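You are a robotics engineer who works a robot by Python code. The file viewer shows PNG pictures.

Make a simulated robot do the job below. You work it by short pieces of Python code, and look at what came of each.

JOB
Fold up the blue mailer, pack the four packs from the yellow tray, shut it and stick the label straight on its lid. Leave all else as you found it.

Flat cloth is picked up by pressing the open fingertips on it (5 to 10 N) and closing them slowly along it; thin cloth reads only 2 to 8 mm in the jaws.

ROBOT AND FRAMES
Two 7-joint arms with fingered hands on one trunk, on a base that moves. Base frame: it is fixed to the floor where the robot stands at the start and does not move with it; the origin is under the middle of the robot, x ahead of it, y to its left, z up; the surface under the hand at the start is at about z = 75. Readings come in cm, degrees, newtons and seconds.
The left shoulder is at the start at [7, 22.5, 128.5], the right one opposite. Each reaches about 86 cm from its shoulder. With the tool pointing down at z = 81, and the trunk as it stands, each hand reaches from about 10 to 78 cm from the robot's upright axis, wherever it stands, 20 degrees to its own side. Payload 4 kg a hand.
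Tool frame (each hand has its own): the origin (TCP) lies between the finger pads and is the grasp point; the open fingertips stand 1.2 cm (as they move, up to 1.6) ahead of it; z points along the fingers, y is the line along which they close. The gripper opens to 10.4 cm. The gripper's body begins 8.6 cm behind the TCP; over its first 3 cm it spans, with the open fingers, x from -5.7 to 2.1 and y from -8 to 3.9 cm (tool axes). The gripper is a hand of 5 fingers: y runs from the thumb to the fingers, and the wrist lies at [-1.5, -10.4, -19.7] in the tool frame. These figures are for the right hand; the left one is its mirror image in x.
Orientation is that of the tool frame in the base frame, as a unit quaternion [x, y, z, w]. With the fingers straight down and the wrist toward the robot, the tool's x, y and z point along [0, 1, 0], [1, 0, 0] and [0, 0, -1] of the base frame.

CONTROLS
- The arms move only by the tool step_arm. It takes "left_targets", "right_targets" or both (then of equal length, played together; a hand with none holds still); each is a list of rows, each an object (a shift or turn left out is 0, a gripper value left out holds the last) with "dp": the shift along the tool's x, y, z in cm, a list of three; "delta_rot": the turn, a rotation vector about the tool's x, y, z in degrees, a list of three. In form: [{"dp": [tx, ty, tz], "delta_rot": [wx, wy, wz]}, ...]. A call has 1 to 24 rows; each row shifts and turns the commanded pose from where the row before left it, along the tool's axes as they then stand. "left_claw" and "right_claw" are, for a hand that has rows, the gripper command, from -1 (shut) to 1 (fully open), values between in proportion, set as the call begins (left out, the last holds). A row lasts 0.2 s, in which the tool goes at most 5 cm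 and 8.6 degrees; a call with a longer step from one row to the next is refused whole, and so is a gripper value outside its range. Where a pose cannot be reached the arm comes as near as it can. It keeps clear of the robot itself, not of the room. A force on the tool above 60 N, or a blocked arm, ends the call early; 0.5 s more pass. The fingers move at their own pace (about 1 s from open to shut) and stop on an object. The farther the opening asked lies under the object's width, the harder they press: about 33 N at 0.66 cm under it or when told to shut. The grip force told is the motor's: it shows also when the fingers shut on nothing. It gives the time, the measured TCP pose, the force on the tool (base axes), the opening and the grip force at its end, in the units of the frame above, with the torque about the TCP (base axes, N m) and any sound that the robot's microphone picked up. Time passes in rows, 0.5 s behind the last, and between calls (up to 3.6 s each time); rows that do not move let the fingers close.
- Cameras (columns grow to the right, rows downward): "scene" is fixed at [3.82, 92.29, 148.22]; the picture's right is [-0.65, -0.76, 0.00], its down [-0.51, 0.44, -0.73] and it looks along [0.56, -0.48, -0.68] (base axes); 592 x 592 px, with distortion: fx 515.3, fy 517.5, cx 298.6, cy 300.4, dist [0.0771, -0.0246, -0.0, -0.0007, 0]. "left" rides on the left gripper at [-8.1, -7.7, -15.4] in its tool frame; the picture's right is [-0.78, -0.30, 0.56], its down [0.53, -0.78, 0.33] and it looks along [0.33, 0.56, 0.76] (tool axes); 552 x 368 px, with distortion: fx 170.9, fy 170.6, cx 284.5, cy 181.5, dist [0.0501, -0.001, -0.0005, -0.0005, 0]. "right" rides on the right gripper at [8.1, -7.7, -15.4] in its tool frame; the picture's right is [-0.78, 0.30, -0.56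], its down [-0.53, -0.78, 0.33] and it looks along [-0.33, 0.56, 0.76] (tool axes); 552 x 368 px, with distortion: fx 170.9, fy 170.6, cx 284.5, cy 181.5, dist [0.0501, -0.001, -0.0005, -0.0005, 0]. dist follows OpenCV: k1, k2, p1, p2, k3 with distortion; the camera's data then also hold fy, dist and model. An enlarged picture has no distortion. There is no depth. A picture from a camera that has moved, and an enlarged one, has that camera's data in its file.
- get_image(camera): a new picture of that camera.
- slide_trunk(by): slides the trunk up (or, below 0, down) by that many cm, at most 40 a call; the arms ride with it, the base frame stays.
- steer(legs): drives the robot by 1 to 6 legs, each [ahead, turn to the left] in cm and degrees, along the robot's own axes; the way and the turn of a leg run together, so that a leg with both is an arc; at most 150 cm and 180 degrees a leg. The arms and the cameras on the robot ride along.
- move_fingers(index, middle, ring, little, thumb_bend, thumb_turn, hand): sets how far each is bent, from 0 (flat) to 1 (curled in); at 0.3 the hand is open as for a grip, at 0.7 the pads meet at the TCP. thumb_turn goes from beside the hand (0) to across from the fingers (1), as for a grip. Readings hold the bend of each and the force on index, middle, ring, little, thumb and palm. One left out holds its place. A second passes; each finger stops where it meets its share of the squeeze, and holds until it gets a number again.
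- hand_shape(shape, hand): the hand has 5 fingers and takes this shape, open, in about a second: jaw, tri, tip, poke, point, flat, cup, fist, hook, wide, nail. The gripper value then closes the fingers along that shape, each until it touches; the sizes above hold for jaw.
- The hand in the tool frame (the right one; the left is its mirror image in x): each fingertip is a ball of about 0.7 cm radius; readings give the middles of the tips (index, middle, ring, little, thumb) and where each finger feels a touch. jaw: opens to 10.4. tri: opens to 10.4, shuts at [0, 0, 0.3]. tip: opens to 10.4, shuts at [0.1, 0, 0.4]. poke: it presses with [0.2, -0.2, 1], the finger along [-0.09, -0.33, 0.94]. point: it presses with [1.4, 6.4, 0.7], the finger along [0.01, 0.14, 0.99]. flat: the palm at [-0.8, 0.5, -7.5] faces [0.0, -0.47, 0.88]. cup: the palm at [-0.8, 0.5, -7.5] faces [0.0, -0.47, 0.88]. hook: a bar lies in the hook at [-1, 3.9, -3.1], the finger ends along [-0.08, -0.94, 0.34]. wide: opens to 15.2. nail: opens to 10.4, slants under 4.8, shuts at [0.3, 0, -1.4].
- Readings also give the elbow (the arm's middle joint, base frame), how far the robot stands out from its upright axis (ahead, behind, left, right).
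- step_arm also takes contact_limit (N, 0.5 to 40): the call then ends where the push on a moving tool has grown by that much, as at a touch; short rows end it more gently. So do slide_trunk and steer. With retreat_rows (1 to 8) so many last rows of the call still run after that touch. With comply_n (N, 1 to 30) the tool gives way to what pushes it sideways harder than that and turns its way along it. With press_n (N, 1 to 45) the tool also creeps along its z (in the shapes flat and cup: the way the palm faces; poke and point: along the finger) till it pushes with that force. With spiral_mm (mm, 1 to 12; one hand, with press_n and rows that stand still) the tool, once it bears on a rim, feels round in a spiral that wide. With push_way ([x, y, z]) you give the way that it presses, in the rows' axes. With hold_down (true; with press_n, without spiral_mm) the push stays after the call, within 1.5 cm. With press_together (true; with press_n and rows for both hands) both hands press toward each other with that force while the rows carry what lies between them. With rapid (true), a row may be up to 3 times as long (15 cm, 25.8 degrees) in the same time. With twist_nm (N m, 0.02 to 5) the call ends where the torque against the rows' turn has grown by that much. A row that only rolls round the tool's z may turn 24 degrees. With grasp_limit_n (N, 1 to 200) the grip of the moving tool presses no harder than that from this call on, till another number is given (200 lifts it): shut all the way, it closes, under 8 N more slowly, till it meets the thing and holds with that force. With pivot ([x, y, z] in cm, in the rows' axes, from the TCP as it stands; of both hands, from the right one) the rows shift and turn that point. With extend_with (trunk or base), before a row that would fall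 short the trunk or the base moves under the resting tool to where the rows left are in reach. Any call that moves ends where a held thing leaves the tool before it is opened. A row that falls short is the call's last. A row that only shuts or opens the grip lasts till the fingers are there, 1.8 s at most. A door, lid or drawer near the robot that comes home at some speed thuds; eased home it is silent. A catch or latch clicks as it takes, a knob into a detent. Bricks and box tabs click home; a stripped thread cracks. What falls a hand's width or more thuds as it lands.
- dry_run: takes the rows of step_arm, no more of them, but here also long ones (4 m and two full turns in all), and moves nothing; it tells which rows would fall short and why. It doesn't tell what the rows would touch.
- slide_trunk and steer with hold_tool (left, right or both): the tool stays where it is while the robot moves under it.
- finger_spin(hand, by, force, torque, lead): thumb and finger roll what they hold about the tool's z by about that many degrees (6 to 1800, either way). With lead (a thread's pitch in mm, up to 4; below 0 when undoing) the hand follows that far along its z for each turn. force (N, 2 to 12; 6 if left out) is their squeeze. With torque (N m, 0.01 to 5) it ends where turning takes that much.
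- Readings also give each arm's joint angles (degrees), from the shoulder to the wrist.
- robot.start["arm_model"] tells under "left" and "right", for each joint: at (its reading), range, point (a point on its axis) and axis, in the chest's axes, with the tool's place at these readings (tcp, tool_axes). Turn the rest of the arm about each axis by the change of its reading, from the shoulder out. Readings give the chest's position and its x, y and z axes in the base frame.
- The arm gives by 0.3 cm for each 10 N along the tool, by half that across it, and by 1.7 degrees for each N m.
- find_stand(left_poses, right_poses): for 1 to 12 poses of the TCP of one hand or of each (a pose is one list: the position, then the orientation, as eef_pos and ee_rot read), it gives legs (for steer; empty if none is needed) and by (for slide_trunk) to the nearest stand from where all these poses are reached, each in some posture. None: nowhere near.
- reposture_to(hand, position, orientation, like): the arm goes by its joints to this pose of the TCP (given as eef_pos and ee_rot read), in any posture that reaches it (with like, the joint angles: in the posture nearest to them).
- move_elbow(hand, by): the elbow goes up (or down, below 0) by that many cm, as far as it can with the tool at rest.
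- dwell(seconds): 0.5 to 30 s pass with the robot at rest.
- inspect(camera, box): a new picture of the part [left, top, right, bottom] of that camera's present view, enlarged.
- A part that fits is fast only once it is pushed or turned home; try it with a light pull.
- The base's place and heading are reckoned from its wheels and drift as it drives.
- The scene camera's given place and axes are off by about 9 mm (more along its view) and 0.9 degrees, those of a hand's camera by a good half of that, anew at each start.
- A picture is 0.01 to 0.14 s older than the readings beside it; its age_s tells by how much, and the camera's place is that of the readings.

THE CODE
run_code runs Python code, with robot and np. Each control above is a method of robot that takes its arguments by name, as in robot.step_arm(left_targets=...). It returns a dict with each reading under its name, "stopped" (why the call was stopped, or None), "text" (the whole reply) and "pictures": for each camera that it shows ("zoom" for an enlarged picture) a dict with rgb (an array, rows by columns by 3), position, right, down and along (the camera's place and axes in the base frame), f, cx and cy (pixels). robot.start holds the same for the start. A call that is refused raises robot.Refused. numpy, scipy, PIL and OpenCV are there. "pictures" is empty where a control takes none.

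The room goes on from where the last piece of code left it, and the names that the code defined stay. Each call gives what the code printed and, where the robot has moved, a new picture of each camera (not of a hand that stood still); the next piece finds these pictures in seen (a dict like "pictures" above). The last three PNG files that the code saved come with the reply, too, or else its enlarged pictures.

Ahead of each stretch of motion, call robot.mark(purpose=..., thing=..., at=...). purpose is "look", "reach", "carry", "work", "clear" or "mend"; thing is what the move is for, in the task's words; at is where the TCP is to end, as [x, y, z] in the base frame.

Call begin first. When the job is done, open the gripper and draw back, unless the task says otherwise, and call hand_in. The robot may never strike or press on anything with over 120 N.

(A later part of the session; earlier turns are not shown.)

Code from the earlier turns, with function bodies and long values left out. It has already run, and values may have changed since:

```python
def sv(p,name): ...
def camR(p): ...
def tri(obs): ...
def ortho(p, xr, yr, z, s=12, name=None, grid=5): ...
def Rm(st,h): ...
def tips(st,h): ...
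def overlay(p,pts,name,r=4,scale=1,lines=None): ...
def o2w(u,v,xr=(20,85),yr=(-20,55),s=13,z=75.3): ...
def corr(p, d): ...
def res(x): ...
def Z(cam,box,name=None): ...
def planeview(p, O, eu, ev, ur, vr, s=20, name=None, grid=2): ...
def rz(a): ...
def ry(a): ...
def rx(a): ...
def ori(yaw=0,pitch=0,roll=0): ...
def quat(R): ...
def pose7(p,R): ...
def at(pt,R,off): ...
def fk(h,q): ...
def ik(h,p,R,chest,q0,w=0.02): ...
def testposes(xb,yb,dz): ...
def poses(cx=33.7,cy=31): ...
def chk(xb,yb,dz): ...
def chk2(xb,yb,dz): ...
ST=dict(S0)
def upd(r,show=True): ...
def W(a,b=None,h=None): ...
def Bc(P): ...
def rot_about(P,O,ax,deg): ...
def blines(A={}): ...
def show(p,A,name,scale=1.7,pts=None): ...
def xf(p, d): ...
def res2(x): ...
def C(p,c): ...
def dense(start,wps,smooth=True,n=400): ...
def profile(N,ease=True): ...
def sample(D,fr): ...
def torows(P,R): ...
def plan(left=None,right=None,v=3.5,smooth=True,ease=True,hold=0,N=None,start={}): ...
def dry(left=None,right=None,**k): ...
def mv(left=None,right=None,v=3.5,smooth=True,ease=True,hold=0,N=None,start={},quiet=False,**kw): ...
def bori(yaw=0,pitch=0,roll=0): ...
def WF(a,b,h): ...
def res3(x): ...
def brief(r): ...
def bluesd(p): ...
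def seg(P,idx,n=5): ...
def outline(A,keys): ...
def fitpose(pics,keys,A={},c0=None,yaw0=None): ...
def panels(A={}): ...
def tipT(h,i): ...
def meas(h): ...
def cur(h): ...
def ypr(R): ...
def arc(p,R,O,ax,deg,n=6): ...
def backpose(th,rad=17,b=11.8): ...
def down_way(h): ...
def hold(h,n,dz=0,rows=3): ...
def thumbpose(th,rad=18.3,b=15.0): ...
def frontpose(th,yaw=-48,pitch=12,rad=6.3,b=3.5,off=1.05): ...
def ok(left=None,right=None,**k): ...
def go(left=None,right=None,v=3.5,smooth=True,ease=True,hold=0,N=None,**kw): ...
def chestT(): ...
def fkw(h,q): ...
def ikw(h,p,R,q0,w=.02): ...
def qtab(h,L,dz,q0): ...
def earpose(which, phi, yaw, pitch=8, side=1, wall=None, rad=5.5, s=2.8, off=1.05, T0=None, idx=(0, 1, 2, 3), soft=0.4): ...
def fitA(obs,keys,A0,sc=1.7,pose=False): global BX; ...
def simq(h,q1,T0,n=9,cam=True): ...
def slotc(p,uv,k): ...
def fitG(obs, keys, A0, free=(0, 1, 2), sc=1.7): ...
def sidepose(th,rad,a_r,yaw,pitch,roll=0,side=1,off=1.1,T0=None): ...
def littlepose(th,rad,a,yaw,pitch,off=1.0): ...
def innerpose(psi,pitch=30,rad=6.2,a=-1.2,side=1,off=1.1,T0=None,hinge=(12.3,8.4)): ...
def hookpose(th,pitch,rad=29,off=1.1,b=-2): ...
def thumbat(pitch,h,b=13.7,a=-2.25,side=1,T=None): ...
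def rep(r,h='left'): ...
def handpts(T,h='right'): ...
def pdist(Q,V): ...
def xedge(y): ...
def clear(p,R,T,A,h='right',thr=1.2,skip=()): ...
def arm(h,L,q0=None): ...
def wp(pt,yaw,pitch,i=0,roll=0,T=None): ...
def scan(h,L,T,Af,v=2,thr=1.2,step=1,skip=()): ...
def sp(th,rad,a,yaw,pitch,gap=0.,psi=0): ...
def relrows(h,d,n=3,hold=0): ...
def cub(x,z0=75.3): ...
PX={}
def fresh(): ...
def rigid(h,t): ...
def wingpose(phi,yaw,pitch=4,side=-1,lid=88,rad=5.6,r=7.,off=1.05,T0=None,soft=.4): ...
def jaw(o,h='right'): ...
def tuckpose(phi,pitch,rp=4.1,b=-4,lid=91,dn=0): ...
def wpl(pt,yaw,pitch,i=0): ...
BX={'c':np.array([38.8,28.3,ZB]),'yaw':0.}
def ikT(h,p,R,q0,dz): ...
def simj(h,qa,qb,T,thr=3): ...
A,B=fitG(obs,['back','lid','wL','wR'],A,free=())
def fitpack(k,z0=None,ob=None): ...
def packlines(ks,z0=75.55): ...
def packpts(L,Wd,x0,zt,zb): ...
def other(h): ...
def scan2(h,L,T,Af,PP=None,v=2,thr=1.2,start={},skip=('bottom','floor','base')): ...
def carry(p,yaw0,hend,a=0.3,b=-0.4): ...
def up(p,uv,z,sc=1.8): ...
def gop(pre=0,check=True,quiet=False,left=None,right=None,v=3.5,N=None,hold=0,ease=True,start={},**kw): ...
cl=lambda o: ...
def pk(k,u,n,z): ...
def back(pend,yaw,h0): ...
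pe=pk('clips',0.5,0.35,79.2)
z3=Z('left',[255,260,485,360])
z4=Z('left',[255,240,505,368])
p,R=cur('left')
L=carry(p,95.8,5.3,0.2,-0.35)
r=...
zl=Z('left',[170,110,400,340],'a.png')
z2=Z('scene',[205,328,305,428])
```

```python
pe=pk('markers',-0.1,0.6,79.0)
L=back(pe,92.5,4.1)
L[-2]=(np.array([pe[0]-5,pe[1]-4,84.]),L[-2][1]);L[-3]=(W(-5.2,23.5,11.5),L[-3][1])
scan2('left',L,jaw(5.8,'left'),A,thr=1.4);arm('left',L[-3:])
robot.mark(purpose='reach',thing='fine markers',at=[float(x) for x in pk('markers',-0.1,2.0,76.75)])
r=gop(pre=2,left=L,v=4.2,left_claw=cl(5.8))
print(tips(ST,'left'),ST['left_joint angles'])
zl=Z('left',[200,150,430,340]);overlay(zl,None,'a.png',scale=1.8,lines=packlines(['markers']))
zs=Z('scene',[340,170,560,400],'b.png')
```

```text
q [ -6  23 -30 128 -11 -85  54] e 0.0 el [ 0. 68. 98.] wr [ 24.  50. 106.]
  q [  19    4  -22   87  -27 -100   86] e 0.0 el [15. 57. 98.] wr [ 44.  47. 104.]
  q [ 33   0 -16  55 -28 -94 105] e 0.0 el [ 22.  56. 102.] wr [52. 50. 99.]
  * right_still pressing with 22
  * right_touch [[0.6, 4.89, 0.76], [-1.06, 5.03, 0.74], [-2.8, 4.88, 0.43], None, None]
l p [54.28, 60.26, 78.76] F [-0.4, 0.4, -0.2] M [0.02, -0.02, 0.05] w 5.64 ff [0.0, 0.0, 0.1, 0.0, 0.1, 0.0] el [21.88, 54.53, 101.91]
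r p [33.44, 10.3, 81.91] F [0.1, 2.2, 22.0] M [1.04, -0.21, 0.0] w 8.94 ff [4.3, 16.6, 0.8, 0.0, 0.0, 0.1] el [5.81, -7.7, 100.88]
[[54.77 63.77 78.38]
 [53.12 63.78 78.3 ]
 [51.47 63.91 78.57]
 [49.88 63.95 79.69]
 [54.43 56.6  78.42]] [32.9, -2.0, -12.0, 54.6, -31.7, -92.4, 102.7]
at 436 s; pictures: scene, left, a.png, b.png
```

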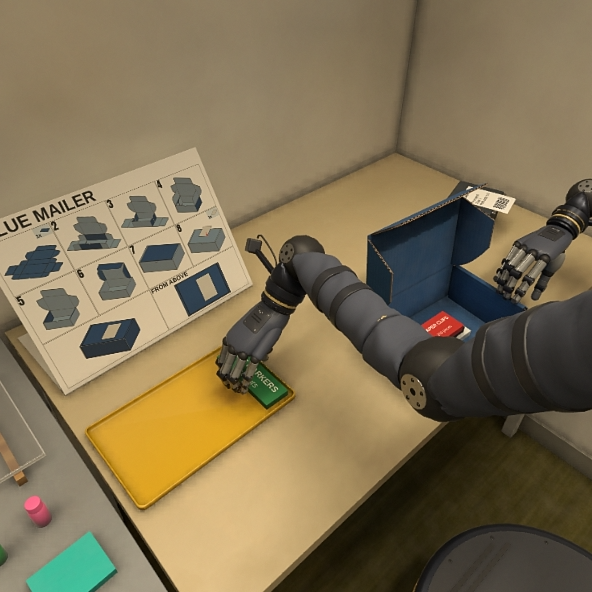

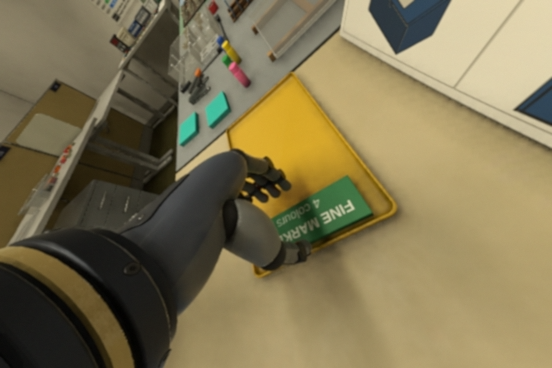

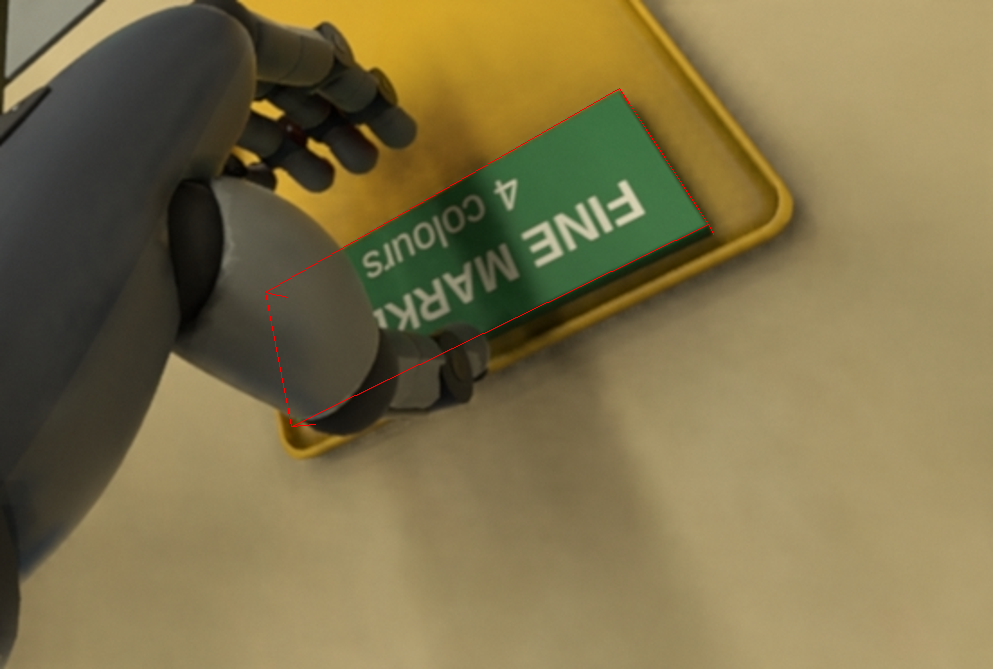

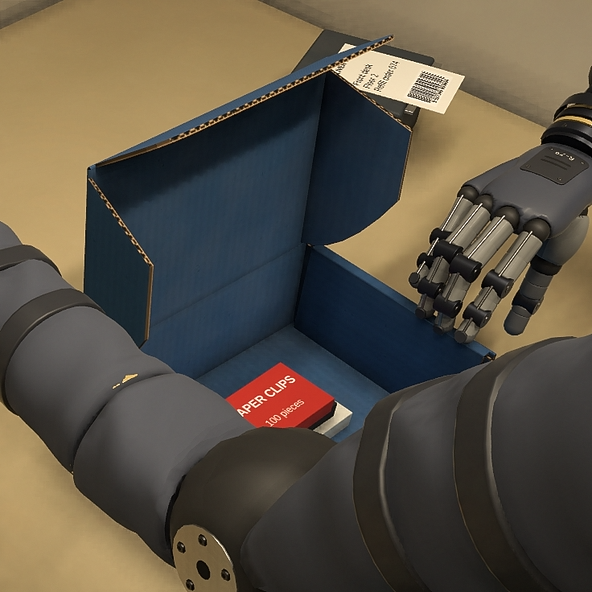

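```python
z5=Z('left',[290,190,410,270]);overlay(z5,None,'a.png',scale=2.2,lines=packlines(['markers']))
for z in(76.0,76.3,76.6,76.9,77.2):
    a_=up(z3,[[200,695],[600,602],[1000,514]],z,2.2);b_=up(zl,[[520,358],[650,293],[750,243]],z)
    f=lambda P:np.polyval(np.polyfit(P[:,0],P[:,1],1),57)
    c_=up(z3,[[101,653],[958,469]],z,2.2);d_=up(zl,[[490,328],[711,227]],z)
    print(z,'rim',f(a_).round(2),f(b_).round(2),'pack',f(c_).round(2),f(d_).round(2))
```

```text
76.0 rim 56.87 56.59 pack 57.52 57.63
76.3 rim 56.93 56.53 pack 57.57 57.56
76.6 rim 56.99 56.47 pack 57.62 57.5
76.9 rim 57.04 56.42 pack 57.67 57.43
77.2 rim 57.1 56.36 pack 57.72 57.36
at 436 s; pictures: a.png
```

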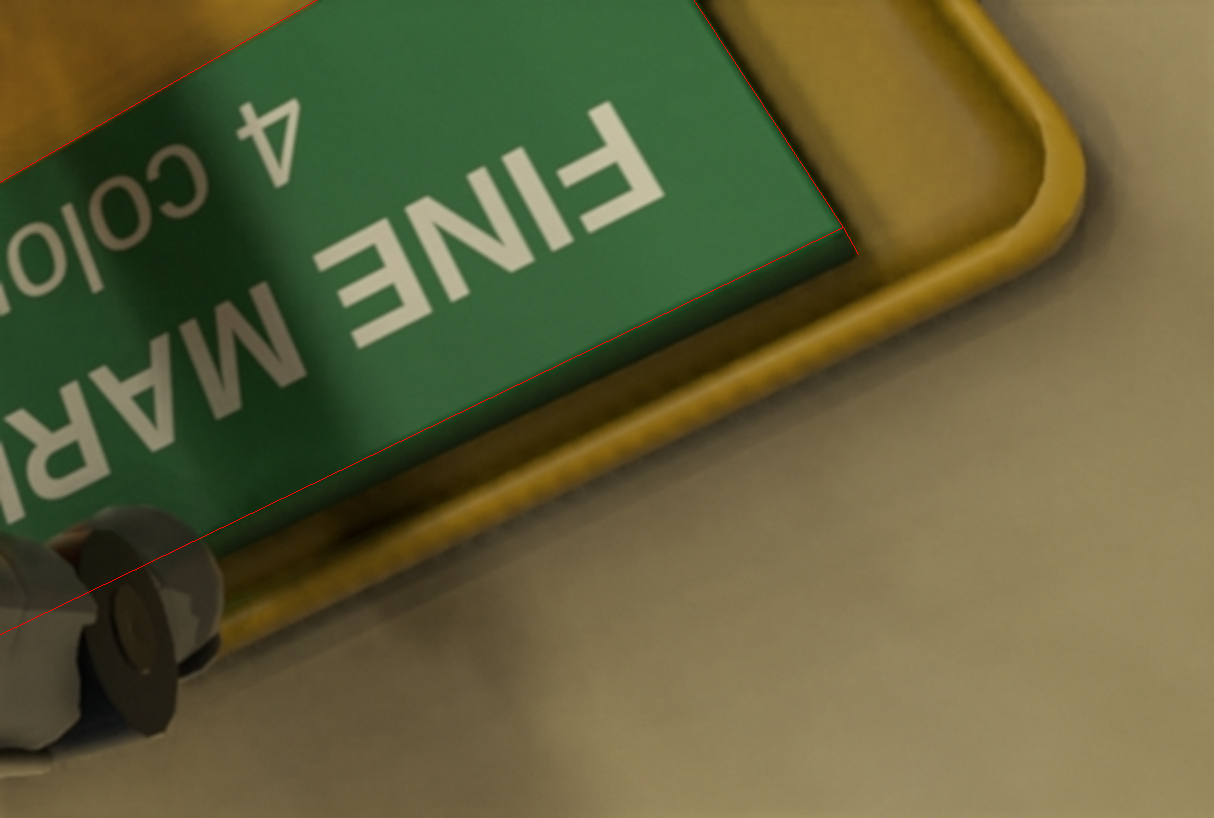

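```python
R=ori(92.5,0,-3)
L=[(pk('markers',-0.1,n,z),R) for n,z in[(0.6,77.55),(0.75,77.36),(1.3,77.28),(1.85,76.9),(2.1,76.78)]]
r=go(left=L,v=0.5,contact_limit=4)
print(r['stopped'],ST['left_finger forces'],r.get('left_touch'));print(tips(ST,'left'))
if not r['stopped']:
    r=mv(left=[(pk('markers',-0.1,1.75,76.76),R)],N=1,hold=3,left_claw=cl(3.1),grasp_limit_n=14)
    print(ST['left_finger forces'],r.get('left_touch'),ST['left_gripper_width'],ST['left_finger_force']); print(tips(ST,'left'))
zl=Z('left',[200,150,430,340]);overlay(zl,None,'a.png',scale=1.8,lines=packlines(['markers']))
zs=Z('scene',[80,325,305,520]);overlay(zs,None,'b.png',scale=1.8,lines=packlines(['markers']))
```

```text
STOPPED stopped in row 7 (left hand): the force on the tool changed by as much as was asked; the commanded pose now lies on the row's line, as far along as the tool got
  * right_still pressing with 22
  * right_touch [[0.55, 4.91, 0.85], [-1.05, 5.11, 0.71], [-2.75, 4.91, 0.56], None, None]
  * stopped in row 7 (left hand) the force on the tool changed by as much as was asked; the commanded pose now lies on the row's line, as far along as the tool got
l p [54.36, 60.8, 77.35] F [-0.1, -0.2, 0.4] M [-0.02, -0.01, -0.01] w 5.7 ff [0.0, 0.1, 0.0, 0.1, 0.1, 0.1] el [22.05, 54.9, 102.04]
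r p [33.45, 10.27, 81.92] F [-0.3, 1.7, 22.2] M [1.06, -0.2, 0.01] w 9.08 ff [4.3, 17.3, 0.6, 0.0, 0.1, 0.1] el [5.81, -7.7, 100.88]
stopped in row 7 (left hand): the force on the tool changed by as much as was asked; the commanded pose now lies on the row's line, as far along as the tool got [0.0, 0.1, 0.0, 0.1, 0.1, 0.1] None
[[54.86 64.31 77.01]
 [53.21 64.33 76.92]
 [51.56 64.46 77.18]
 [49.96 64.49 78.3 ]
 [54.51 57.14 76.97]]
at 438 s; pictures: scene, left, a.png, b.png
```

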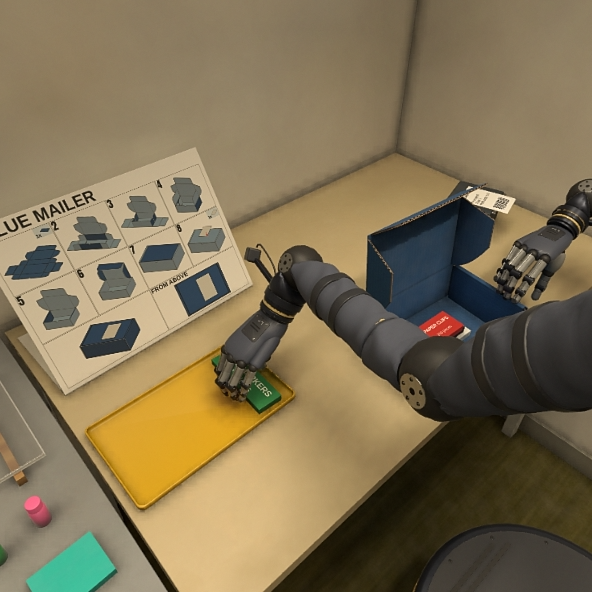

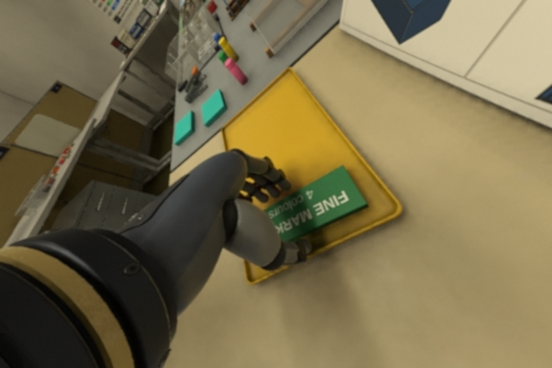

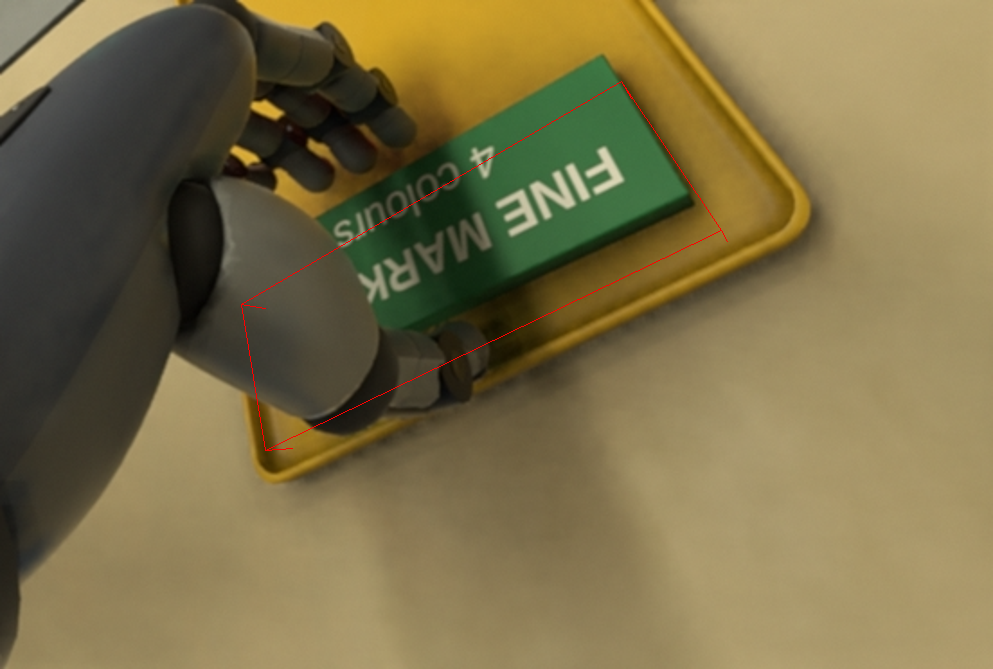

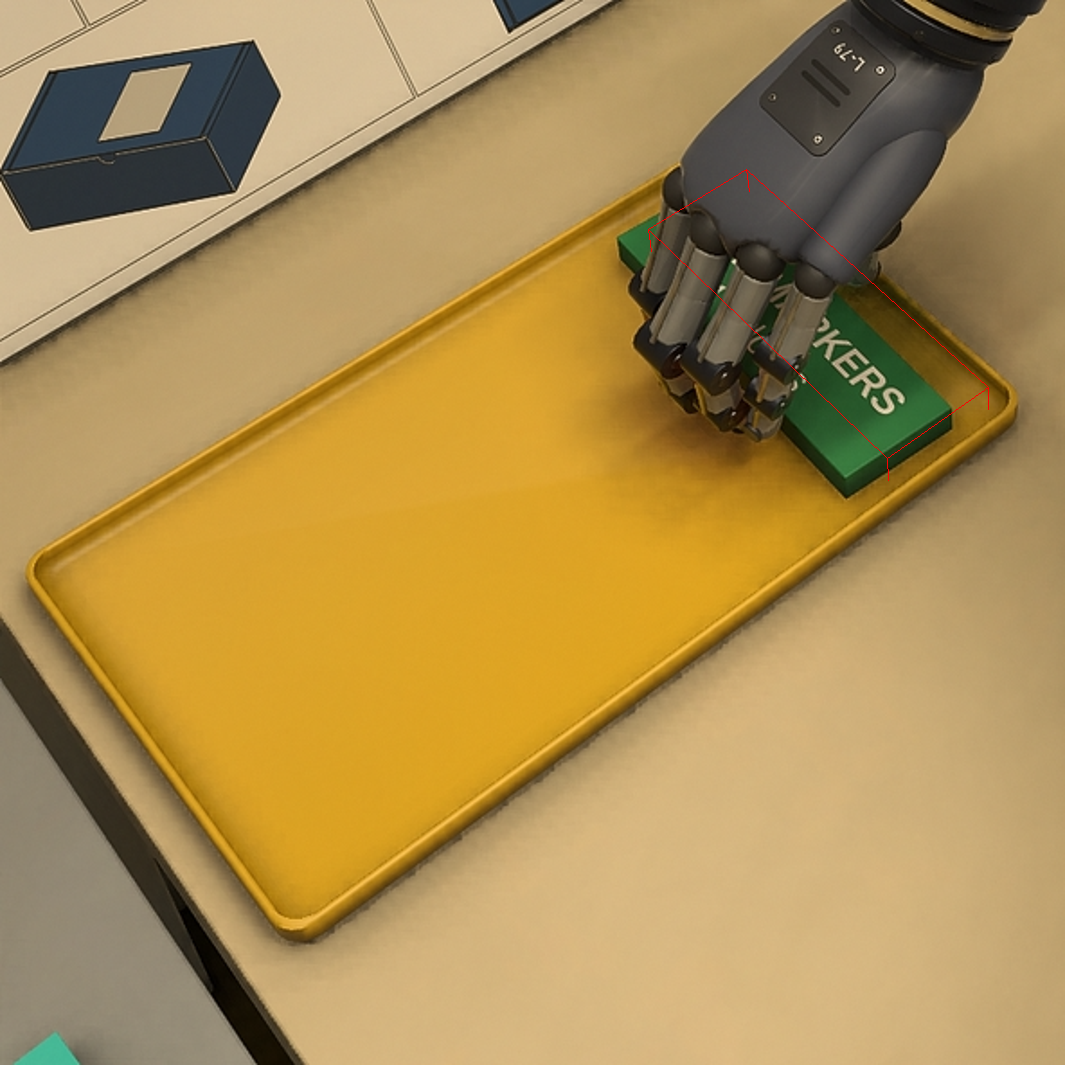

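```python
e1=up(zl,[[603,55],[693,200],[440,312],[320,215]],76.8);e2=up(zs,[[617,237],[848,480],[952,412]],76.8);print(e1,e2)
c=(e1[0]+e1[1])/2;yw=np.degrees(np.arctan2(*(e2[0]-e2[1])[[1,0]]));print(c,yw)
PX['markers'][:3]=[54.4,60.98,yw]
R=ori(90+yw,0,-3)
r=go(left=[(pk('markers',-0.1,0.35,77.2),R),(pk('markers',-0.1,0.5,76.82),R)],v=0.6,contact_limit=5)
print(r['stopped'],ST['left_finger forces'],r.get('left_touch'));print(tips(ST,'left'))
if not r['stopped']:
    r=mv(left=[(pk('markers',-0.1,0.35,76.8),R)],N=1,hold=3,left_claw=cl(3.1),grasp_limit_n=14)
    print(ST['left_finger forces'],r.get('left_touch'),ST['left_gripper_width'],ST['left_finger_force']); print(tips(ST,'left'))
zl=Z('left',[200,150,430,340]);overlay(zl,None,'a.png',scale=1.8,lines=packlines(['markers']))
```

```text
[[61.5  63.35 76.8 ]
 [61.57 58.56 76.8 ]
 [54.24 58.63 76.8 ]
 [51.05 63.28 76.8 ]] [[62.   63.45 76.8 ]
 [47.26 63.29 76.8 ]
 [47.29 58.68 76.8 ]]
[61.53 60.95 76.8 ] 0.6051305746222861
  * right_still pressing with 22
  * right_touch [[0.61, 4.87, 0.74], [-1.09, 5.0, 0.66], [-2.85, 4.93, 0.5], None, None]
l p [54.23, 61.46, 76.78] F [-0.4, 0.5, 0.3] M [0.01, -0.01, 0.01] w 5.7 ff [0.0, 0.1, 0.0, 0.0, 0.1, 0.0] el [21.73, 55.24, 101.68]
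r p [33.45, 10.34, 81.92] F [-0.1, 2.4, 22.0] M [1.02, -0.26, 0.02] w 8.86 ff [3.1, 18.2, 0.7, 0.1, 0.1, 0.0] el [5.81, -7.7, 100.88]
None [0.0, 0.1, 0.0, 0.0, 0.1, 0.0] None
[[54.81 64.96 76.41]
 [53.16 65.01 76.33]
 [51.51 65.18 76.59]
 [49.92 65.26 77.71]
 [54.29 57.8  76.43]]
  * left_mean force [0.27, -0.22, 0.95]
  * left_touch [[-0.6, 2.5, 0.41], [1.08, 2.28, 0.45], [2.75, 2.22, 0.15], None, [-0.07, -2.42, 0.31]]
  * right_mean force [-0.26, 1.2, 22.39]
  * right_still pressing with 22
  * right_touch [[0.59, 4.9, 0.81], [-1.2, 4.99, 0.67], [-2.84, 4.96, 0.52], None, None]
l p [54.17, 61.37, 76.87] F [0.4, -0.3, 1.0] M [0.03, -0.04, -0.02] w 4.13 ff [7.5, 3.6, 2.1, 0.0, 12.8, 0.1] el [21.93, 55.12, 101.51]
r p [33.44, 10.31, 81.92] F [-0.2, 1.5, 22.8] M [1.02, -0.23, 0.01] w 9.0 ff [4.7, 16.0, 1.0, 0.0, 0.1, 0.0] el [5.78, -7.62, 101.41]
[7.5, 3.6, 2.1, 0.0, 12.8, 0.1] [[-0.6, 2.5, 0.41], [1.08, 2.28, 0.45], [2.75, 2.22, 0.15], None, [-0.07, -2.42, 0.31]] 4.13 14.0
[[54.75 64.13 76.4 ]
 [53.05 64.2  76.4 ]
 [51.36 64.12 76.68]
 [49.91 63.87 77.82]
 [54.33 58.49 76.57]]
at 440 s; pictures: scene, left, a.png
```

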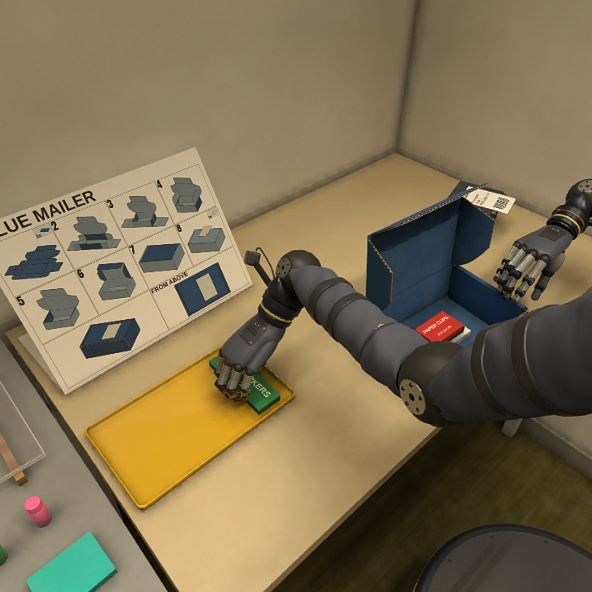

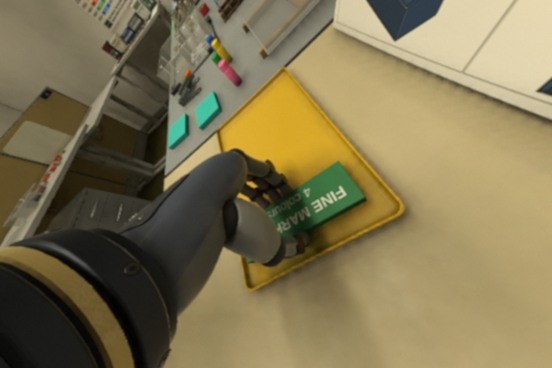

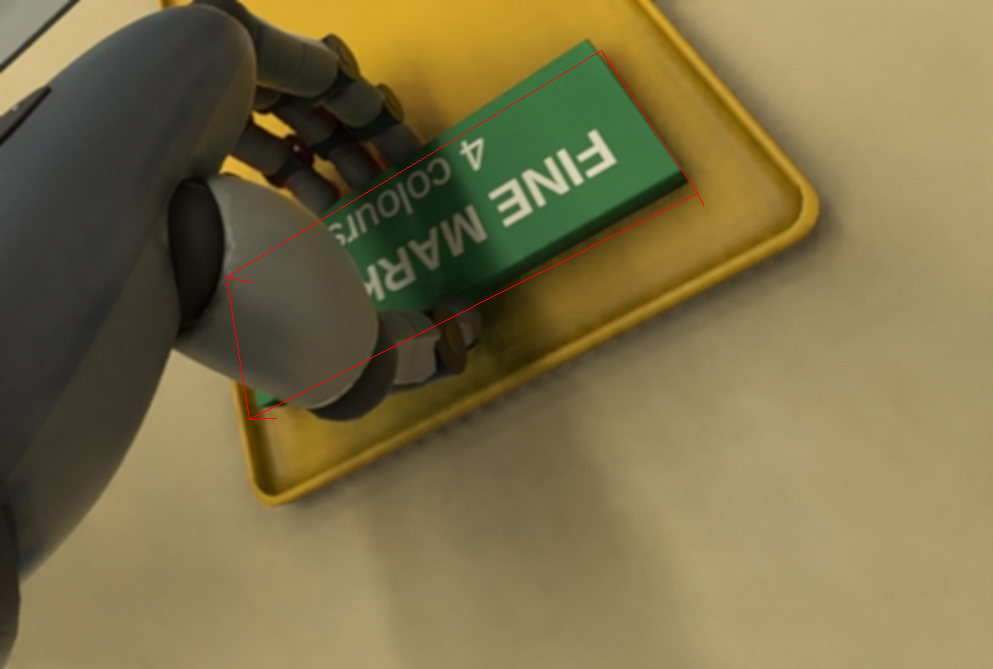

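```python
p,R=cur('left')
L=carry(p,90.6,7.0,0.2,0.2)
L[1]=(np.array([p[0]-5,p[1]-4,84.5]),L[1][1]);L[2]=(W(-5.0,23.5,12.2),L[2][1]);L[-2]=(W(-2,0.9,10.3),L[-2][1])
scan2('left',L,np.array(ST['left_fingertips']),A,packpts(14.5,4.7,-.25,0,1.35),thr=1.5)
robot.mark(purpose='carry',thing='fine markers',at=[float(x) for x in W(0.2,0.2,5.45)])
r=go(left=L,v=4.0)
print(r['stopped'],ST['left_finger forces'],ST['left_gripper_width'],Bc(meas('left')[0]))
if not r['stopped'] and ST['left_gripper_width']>3.7:
    r=go(left=[(W(0.2,0.2,5.0),bori(0,0,-3))],v=1.0,contact_limit=3)
    print(r['stopped'],ST['left_finger forces'],ST['left_gripper_width'],Bc(meas('left')[0]))
zl=Z('left',[170,110,400,340],'a.png')
zs=Z('scene',[340,170,560,400],'b.png')
```

```text
0 / 40 [13.7 34.9  1.5] {'table': ('f1', 0.6)}
1 / 40 [13.7 34.9  2.3] {'table': ('f1', 1.4)}
  * left_touch [[-0.6, 2.4, 0.41], [1.05, 2.44, 0.38], [2.76, 2.32, 0.12], None, [0.03, -2.45, 0.3]]
  * right_still pressing with 22
  * right_touch [[0.53, 5.01, 0.77], [-1.1, 5.02, 0.76], [-2.82, 4.9, 0.49], None, None]
l p [39.39, 27.15, 82.3] F [-0.9, -0.1, -0.9] M [0.03, -0.02, -0.01] w 4.01 ff [7.3, 3.8, 2.7, 0.0, 13.7, 0.1] el [10.01, 53.75, 96.52]
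r p [33.46, 10.32, 81.92] F [-0.4, 1.4, 22.3] M [1.05, -0.19, 0.02] w 8.99 ff [5.4, 16.2, 1.0, 0.0, 0.1, 0.0] el [5.69, -7.75, 100.99]
None [7.3, 3.8, 2.7, 0.0, 13.7, 0.1] 4.01 [0.22 0.13 7.  ]
STOPPED stopped in row 2 (left hand): the force on the tool changed by as much as was asked; the commanded pose now lies on the row's line, as far along as the tool got
  * left_touch [[-0.57, 2.29, 0.38], [1.12, 2.33, 0.42], [2.8, 2.3, 0.05], None, [0.09, -2.45, 0.25]]
  * right_still pressing with 22
  * right_touch [[0.62, 4.86, 0.85], [-1.12, 5.01, 0.67], [-2.79, 4.91, 0.47], None, None]
  * stopped in row 2 (left hand) the force on the tool changed by as much as was asked; the commanded pose now lies on the row's line, as far along as the tool got
l p [39.31, 27.31, 80.93] F [-0.1, 0.2, 0.0] M [-0.01, 0.06, -0.05] w 4.06 ff [7.3, 3.5, 2.5, 0.0, 13.4, 0.0] el [10.17, 54.12, 96.36]
r p [33.43, 10.32, 81.9] F [-0.2, 2.1, 22.6] M [1.02, -0.23, 0.0] w 8.86 ff [2.9, 18.3, 0.6, 0.0, 0.0, 0.1] el [5.69, -7.75, 100.99]
stopped in row 2 (left hand): the force on the tool changed by as much as was asked; the commanded pose now lies on the row's line, as far along as the tool got [7.3, 3.5, 2.5, 0.0, 13.4, 0.0] 4.06 [0.14 0.28 5.63]
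at 446 s; pictures: scene, left, a.png, b.png
```

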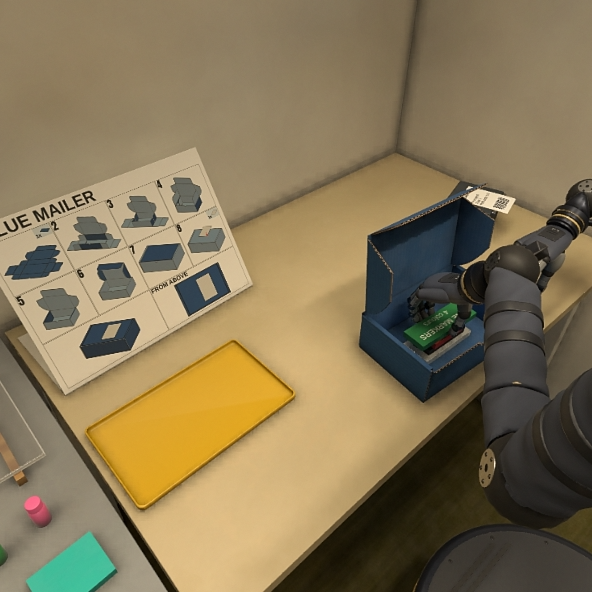

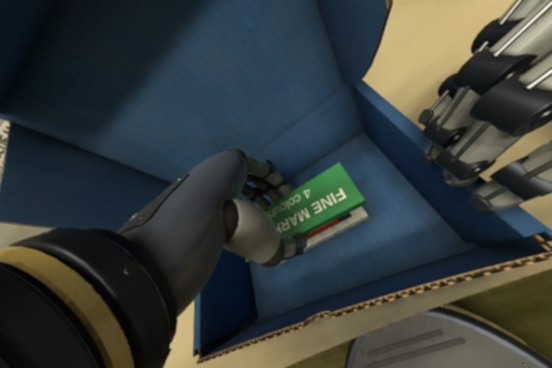

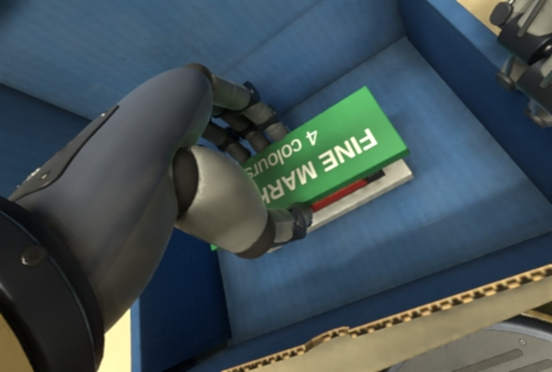

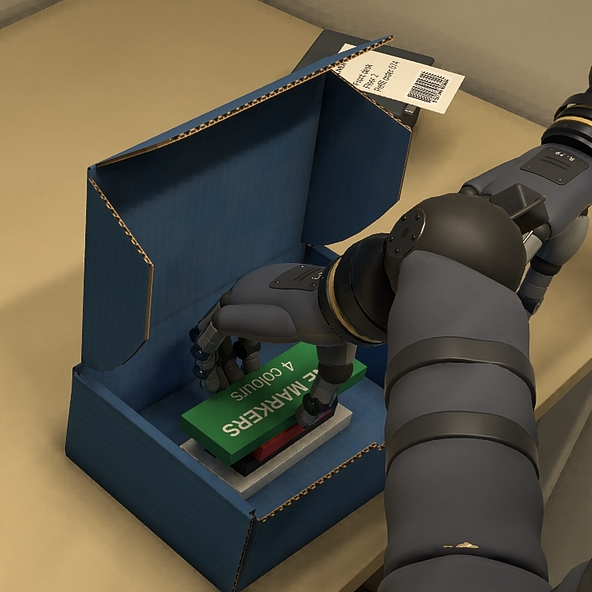

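```python
A.update(wL=82,wR=84)
D=panels(A)
for k in['lid','tuck','wR','oR','iR','front','back']: print(k,np.round(D[k],2).tolist())
print(np.round([Bc(t) for t in tips(ST,'right')],2),ST['right_touch'])
zr=Z('right',[100,40,452,368]);show(zr,A,'a.png',2)
zl=Z('left',[330,20,552,280]);show(zl,A,'b.png',2)
zs=Z('scene',[340,170,560,400]);show(zs,A,'c.png',1.7)
```

```text
lid [[8.44, -11.43, 8.14], [8.44, 11.43, 8.14], [10.48, 11.43, 23.97], [10.48, -11.43, 23.97]]
tuck [[10.48, -11.03, 23.97], [10.48, 11.03, 23.97], [6.21, 11.03, 27.85], [5.26, 10.44, 28.72], [4.86, 9.14, 29.09], [4.86, -9.14, 29.09], [5.26, -10.44, 28.72], [6.21, -11.03, 27.85]]
wR [[8.47, -11.43, 8.39], [6.6, -11.64, 9.33], [4.82, -11.85, 11.07], [2.15, -12.19, 15.82], [2.9, -12.19, 21.64], [10.39, -11.43, 23.28]]
oR [[-8.25, -12.52, 0.0], [-8.25, -12.52, 8.15], [8.25, -12.52, 8.15], [8.25, -12.52, 0.0]]
iR [[-7.85, -11.83, 8.15], [-7.55, -11.83, 0.25], [7.55, -11.83, 0.25], [7.85, -11.83, 8.15]]
front [[-8.1, -12.23, 0.0], [-8.1, 12.23, 0.0], [-8.6, 12.23, 8.09], [-8.6, -12.23, 8.09]]
back [[8.1, -12.23, 0.0], [8.1, 12.23, 0.0], [8.44, 12.23, 8.14], [8.44, -12.23, 8.14]]
[[ -5.68 -12.17   8.67]
 [ -4.01 -12.06   8.44]
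 [ -2.38 -12.14   8.63]
 [ -0.77 -12.9    9.97]
 [ -4.99 -21.57   3.99]] [[0.62, 4.86, 0.85], [-1.12, 5.01, 0.67], [-2.79, 4.91, 0.47], None, None]
at 446 s; pictures: a.png, b.png, c.png
```

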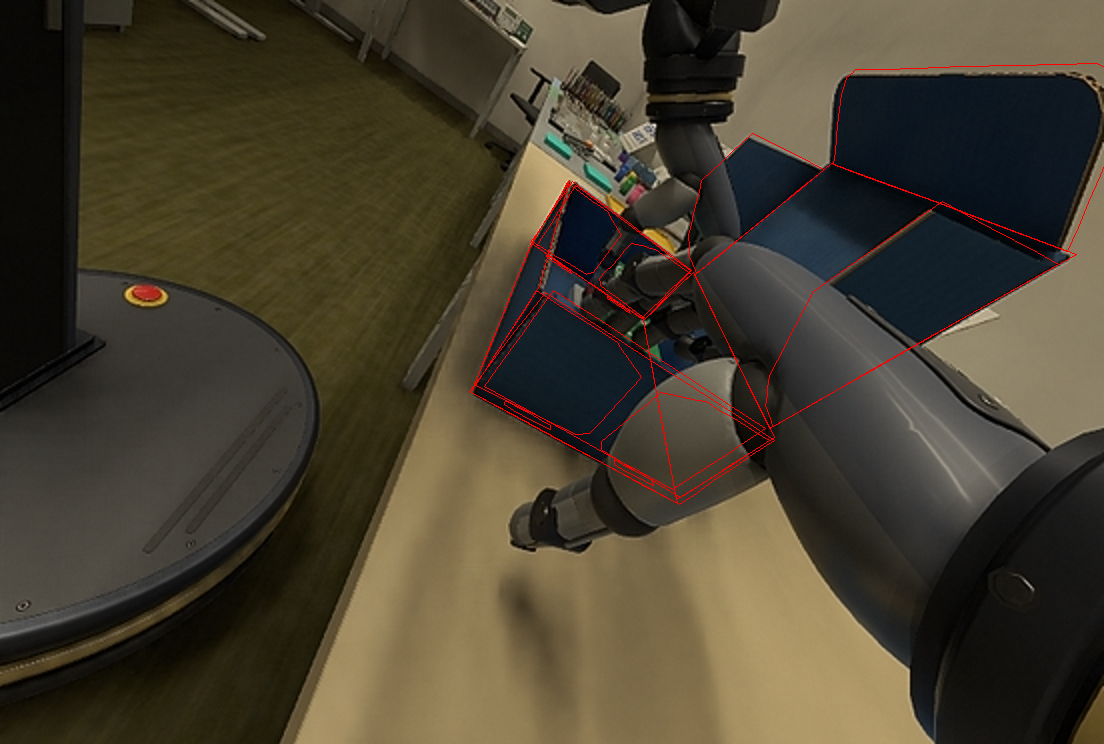

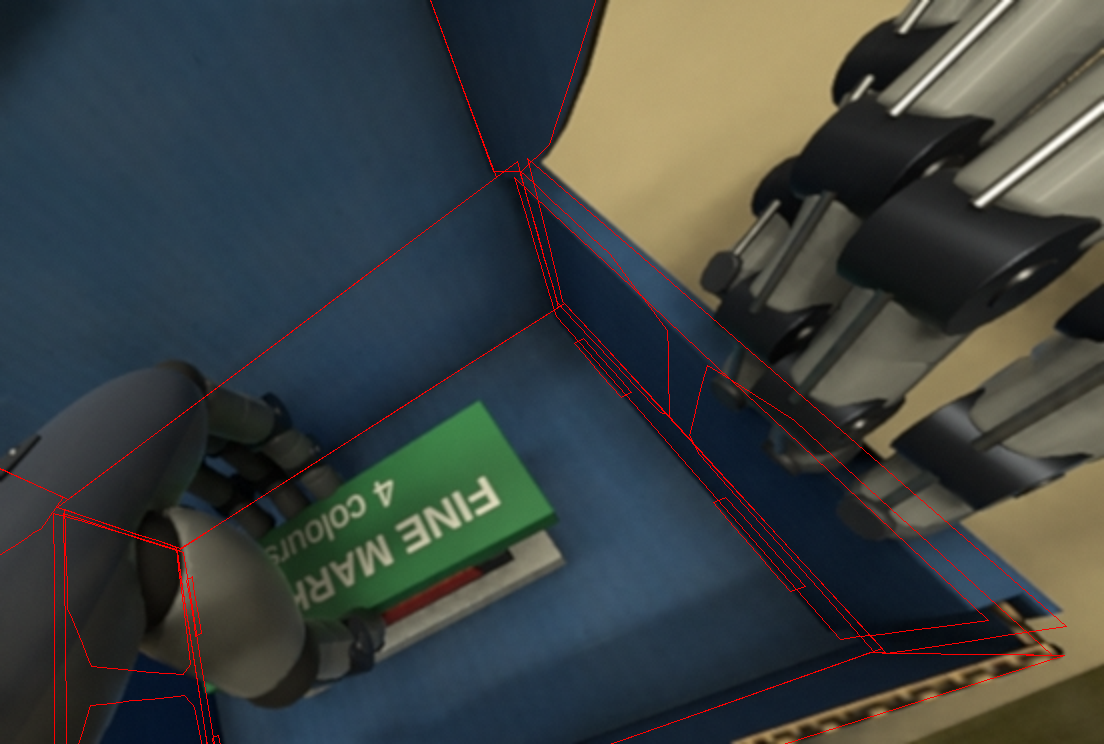

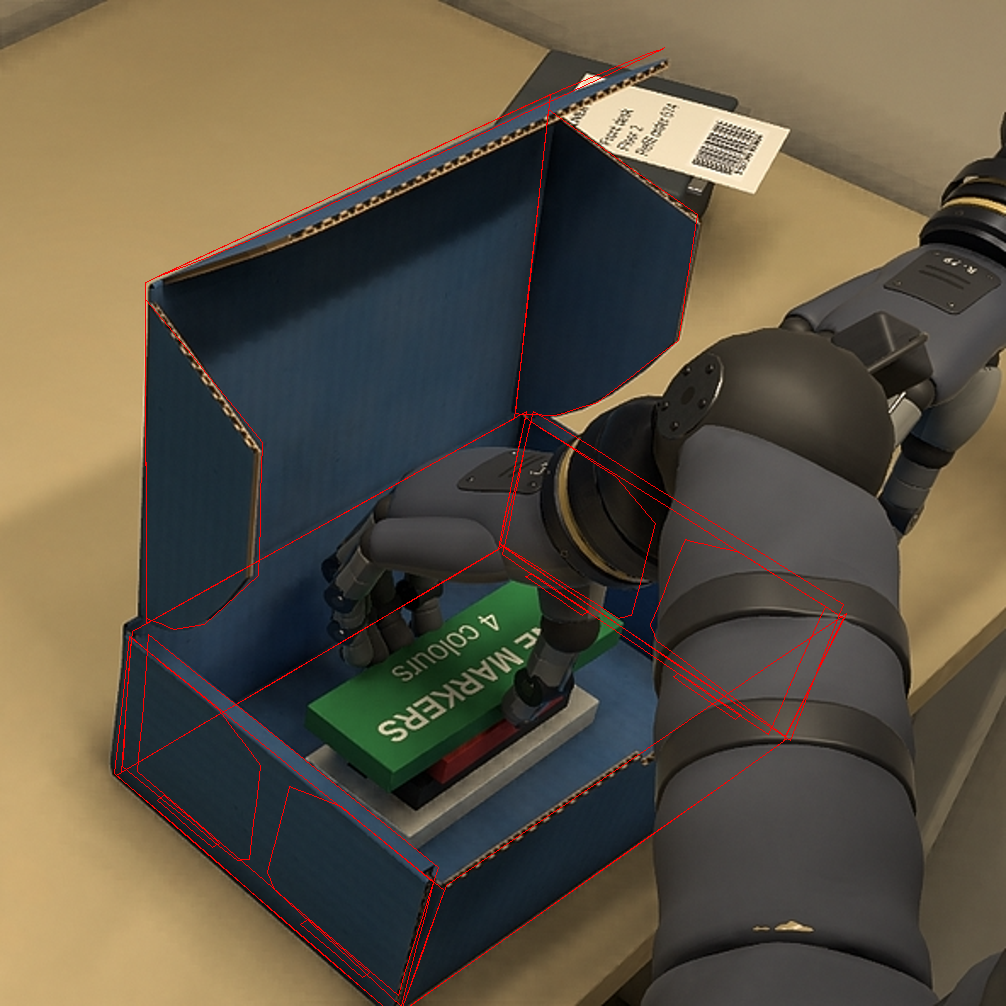

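```python
HG=np.array([8.44,0,8.14])
def LP(dl,al,dp,b):
    d=np.radians(dl);return HG+al*np.array([-np.cos(d),0,np.sin(d)])+dp*np.array([-np.sin(d),0,-np.cos(d)])+[0,b,0]
def LC(dl,P):
    d=np.radians(dl);Q=np.atleast_2d(P)-HG;return np.c_[Q@[-np.cos(d),0,np.sin(d)],Q@[-np.sin(d),0,-np.cos(d)],Q[:,1]]
def AL(dl,**k): return {**A,'lid':180-dl-A['back'],**k}
print(np.round(panels(AL(60))['lid'][2],2),LP(60,16,0,0))
TL=jaw(6.4,'left')
def lpose(dl,bt,gap=0,al=14.0,yaw=-30,lead=12,roll=-90):
    R=rz(BX['yaw'])@ry(-(90-dl)-lead)@ori(yaw,0,roll)
    db=(rz(-BX['yaw'])@R@(TL[4]-TL[0]))[1]
    return at(W(LP(dl,al,-0.85-gap,bt-db)),R,TL[0]),R
for yaw,roll in[(-30,-90),(-30,-70),(-22,-80)]:
    print(yaw,roll);L=[lpose(d,12.2,yaw=yaw,roll=roll) for d in(97.4,70,45)]
    p,R=L[1];print(np.round(LC(70,Bc(p+TL@R.T)),1).tolist())
    arm('left',[(W(-7,15,13),bori(0,0,-20)),(W(-2,22,17),bori(-15,0,-55))]+L)
    print(clear(p,R,TL,AL(70,wL=92),'left',1.5))
TR=np.array(ST['right_fingertips'])
def rpose(dl,al,dp,b,pitch=40,roll=6,i=1,yaw=90):
    R=bori(yaw,pitch,roll);return at(W(LP(dl,al,dp,b)),R,TR[i]),R
L=[rpose(70,11.5,5,-12.1),rpose(48,11.5,5,-12.1),rpose(45,13,-.85,-9,i=0),rpose(0,13,-.85,-9,30,i=0)]
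arm('right',L)
print(clear(*L[0],TR,AL(70,wR=92),'right',1.5),clear(*L[1],TR,AL(48,wR=92),'right',1.5),clear(*L[2],TR,AL(45,wR=90),'right',1.5))
print([j['range'] for j in robot.start['arm_model']['left']['joints']] if 'joints' in robot.start['arm_model']['left'] else robot.start['arm_model']['left'])
```

```text
[ 0.46 11.43 21.96] [ 0.44  0.   22.  ]
-30 -90
[[14.0, -0.8, 8.2], [12.3, -1.2, 8.2], [10.8, -1.7, 8.5], [9.4, -2.7, 9.6], [12.0, 5.7, 12.2]]
  q [ -5  32 -35 130  10 -66  51] e 0.0 el [  1.  72. 100.] wr [ 23.  51. 106.]
  q [ -3  25   1 104  81 -70   1] e 0.0 el [ 2. 70. 99.] wr [ 33.  68. 102.]
  q [ 27   4  -3  57  96 -87 -11] e 0.0 el [ 19.  58. 100.] wr [49. 59. 95.]
  q [ 16   4  -1  71  98 -89 -35] e 0.0 el [13. 58. 98.] wr [44. 60. 94.]
  q [ 10   4   1  73  99 -93 -63] e 0.0 el [10. 58. 96.] wr [40. 60. 91.]
{'lid': ('f0', -0.1), 'tuck': ('f0', 1.2), 'wL': ('th', 0.0)}
-30 -70
[[14.0, -0.8, 8.0], [12.5, -1.5, 8.5], [11.2, -2.2, 9.3], [10.4, -3.3, 10.8], [12.1, 5.6, 12.2]]
  q [ -5  32 -35 130  10 -66  51] e 0.0 el [  1.  72. 100.] wr [ 23.  51. 106.]
  q [ -3  25   1 104  81 -70   1] e 0.0 el [ 2. 70. 99.] wr [ 33.  68. 102.]
  q [ 25   9 -10  74  86 -80  -7] e 0.0 el [ 18.  61. 100.] wr [ 49.  59. 102.]
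  q [  9   9  -5  91  88 -75 -32] e 0.0 el [ 9. 61. 97.] wr [ 40.  59. 100.]
  q [ -2   6  -1  93  94 -75 -67] e 0.0 el [ 3. 59. 96.] wr [34. 59. 94.]
{'lid': ('f0', -0.1), 'tuck': ('f0', 1.2), 'wL': ('th', 0.0)}
-22 -80
[[14.0, -0.8, 9.1], [12.4, -1.3, 9.3], [10.9, -1.9, 10.0], [9.8, -2.7, 11.4], [11.9, 6.1, 12.2]]
  q [ -5  32 -35 130  10 -66  51] e 0.0 el [  1.  72. 100.] wr [ 23.  51. 106.]
  q [ -3  25   1 104  81 -70   1] e 0.0 el [ 2. 70. 99.] wr [ 33.  68. 102.]
  q [ 19   8  -5  75  91 -76  -5] e 0.0 el [15. 60. 98.] wr [46. 60. 98.]
  q [  7   5   0  84  96 -77 -36] e 0.0 el [ 8. 59. 96.] wr [39. 60. 95.]
  q [  1   3   3  81 102 -84 -69] e 0.0 el [ 5. 57. 96.] wr [35. 60. 90.]
{'lid': ('f0', -0.1), 'tuck': ('f0', 1.2), 'wL': ('th', 0.0)}
  q [  6  33  -1  79 110 -95 -90] e 0.0 el [  9.  -7. 101.] wr [ 40. -10.  98.]
  q [  2  32  -1  77 109 -94 -96] e 0.0 el [  7.  -7. 101.] wr [ 37. -10.  94.]
  q [ 10  30  -4  79 108 -92 -87] e 0.0 el [ 11.  -6. 101.] wr [42. -7. 98.]
  q [  2  31  -7  81  99 -86 -93] e 0.0 el [  7.  -6. 100.] wr [37. -5. 94.]
{'lid': ('f3', 1.5), 'wR': ('f1', -0.1)} {'wR': ('f1', -0.1)} {'lid': ('f0', -0.1), 'wR': ('f0', 1.5)}
{'at': [-27.56, 39.2, 10.1, 139.35, 26.46, -72.8, 24.16], 'range': [[-66.0, 170.0], [-23.0, 147.0], [-147.0, 147.0], [2.0, 144.0], [-164.0, 164.0], [-115.0, 115.0], [-172.0, 172.0]], 'point': [[6.99, 15.48, 0.01], [6.99, 22.48, 0.01], [3.44, 28.74, -6.79], [-2.99, 43.61, -23.37], [6.61, 40.76, -21.95], [25.04, 32.52, -15.87], [28.35, 32.52, -20.26]], 'axis': [[0.0, -1.0, -0.0002], [0.8865, 0.0001, -0.4627], [0.3585, -0.6321, 0.6869], [-0.1324, -0.7628, -0.6329], [-0.874, 0.391, -0.2884], [-0.3268, -0.9124, -0.2464], [-0.6019, -0.0001, 0.7986]], 'slides': [False, False, False, False, False, False, False], 'tcp': [35.48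, 31.02, -35.59], 'tool_axes': [[0.0, 1.0, 0.0001], [1.0, 0.0, 0.0001], [0.0001, 0.0001, -1.0]]}
at 446 s; pictures: none, as the robot has not moved
```

```python
def lp(dl,bt,gap=0,al=13.8): return lpose(dl,bt,gap,al,yaw=-26,roll=-78)
A['tuck']=58
L=[(W(0.15,0.3,8.0),bori(0,0,-3)),(W(-2.2,1.2,10.8),bori(0,0,-3)),(W(-6.3,5,12.2),bori(0,0,-5)),(W(-7.4,14.5,13.4),bori(0,0,-20)),(W(-2.5,21,17),bori(-12,0,-52)),lp(97.4,19.5,1.2),lp(97.4,13.7,0.6)]
scan2('left',L,TL,A,thr=1.5,v=2)
print([np.round(Bc(p),1) for p,R in L])
rows,_=plan(left=L,v=3.5);print(len(rows['left_targets']));print(ok(left=L,v=3.5))
```

```text
32 / 34 [ 8.8 14.6 20.9] {'lid': ('f0', 1.2), 'wL': ('f0', 1.2)}
33 / 34 [ 8.6 13.  20.9] {'lid': ('f0', 0.7), 'wL': ('f0', 0.8)}
34 / 34 [ 8.4 12.2 20.9] {'lid': ('f0', 0.5), 'wL': ('th', 0.6)}
[array([0.2, 0.3, 8. ]), array([-2.2,  1.2, 10.8]), array([-6.3,  5. , 12.2]), array([-7.4, 14.5, 13.4]), array([-2.5, 21. , 17. ]), array([ 9. , 18. , 20.8]), array([ 8.4, 12.2, 20.9])]
20
True
at 446 s; pictures: scene
```

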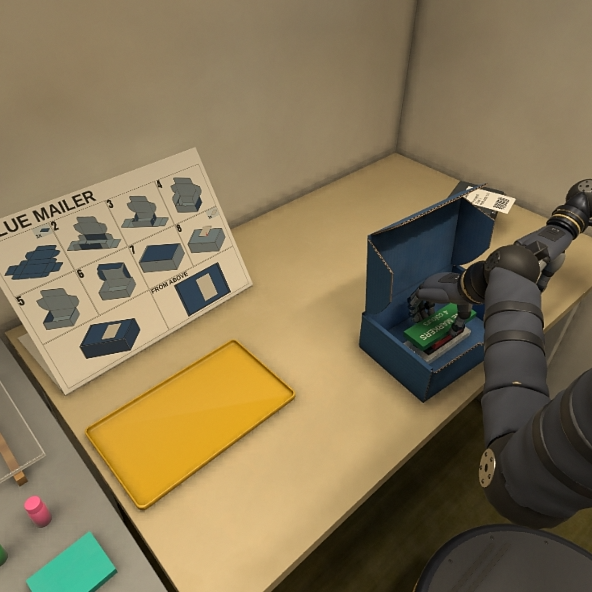

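```python
L[-2]=lp(97.4,20,1.8);L[-1]=lp(97.4,13.8,0.8)
robot.mark(purpose='reach',thing='mailer lid',at=[float(x) for x in L[-1][0]])
r=gop(pre=2,left=L,v=3.4,left_claw=cl(6.4))
rep(r);print(ST['left_joint angles'],LC(97.4,Bc(tips(ST,'left'))).round(2))
zl=Z('left',[100,0,500,368]);show(zl,A,'a.png',2)
zs=Z('scene',[320,150,570,400]);sv(zs,'b.png')
```

```text
* right_still pressing with 22
  * right_touch [[0.56, 4.89, 0.8], [-1.09, 5.03, 0.65], [-2.82, 4.93, 0.49], None, None]
l p [48.34, 39.07, 96.12] F [0.1, -0.3, -0.2] M [0.01, 0.01, -0.01] w 6.52 ff [0.0, 0.0, 0.0, 0.1, 0.1, 0.0] el [18.39, 68.67, 102.71]
r p [33.45, 10.29, 81.9] F [-1.1, 0.1, 21.9] M [1.04, -0.21, 0.03] w 8.97 ff [3.3, 17.8, 0.6, 0.1, 0.0, 0.0] el [5.71, -7.93, 101.26]
['clock: 451.9']
bend [0.45, 0.45, 0.45, 0.45, 0.45, 1.0] tips [[11.92, 10.23, 21.62], [12.13, 10.49, 19.92], [12.82, 11.09, 18.42], [13.59, 12.38, 17.38], [4.99, 13.91, 20.37]]
[29.5, 24.1, -32.6, 68.0, 118.0, -63.7, -13.7] [[13.81 -1.72 10.23]
 [12.15 -2.15 10.49]
 [10.75 -3.02 11.09]
 [ 9.83 -3.92 12.38]
 [11.68  5.   13.91]]
at 452 s; pictures: scene, left, a.png, b.png
```

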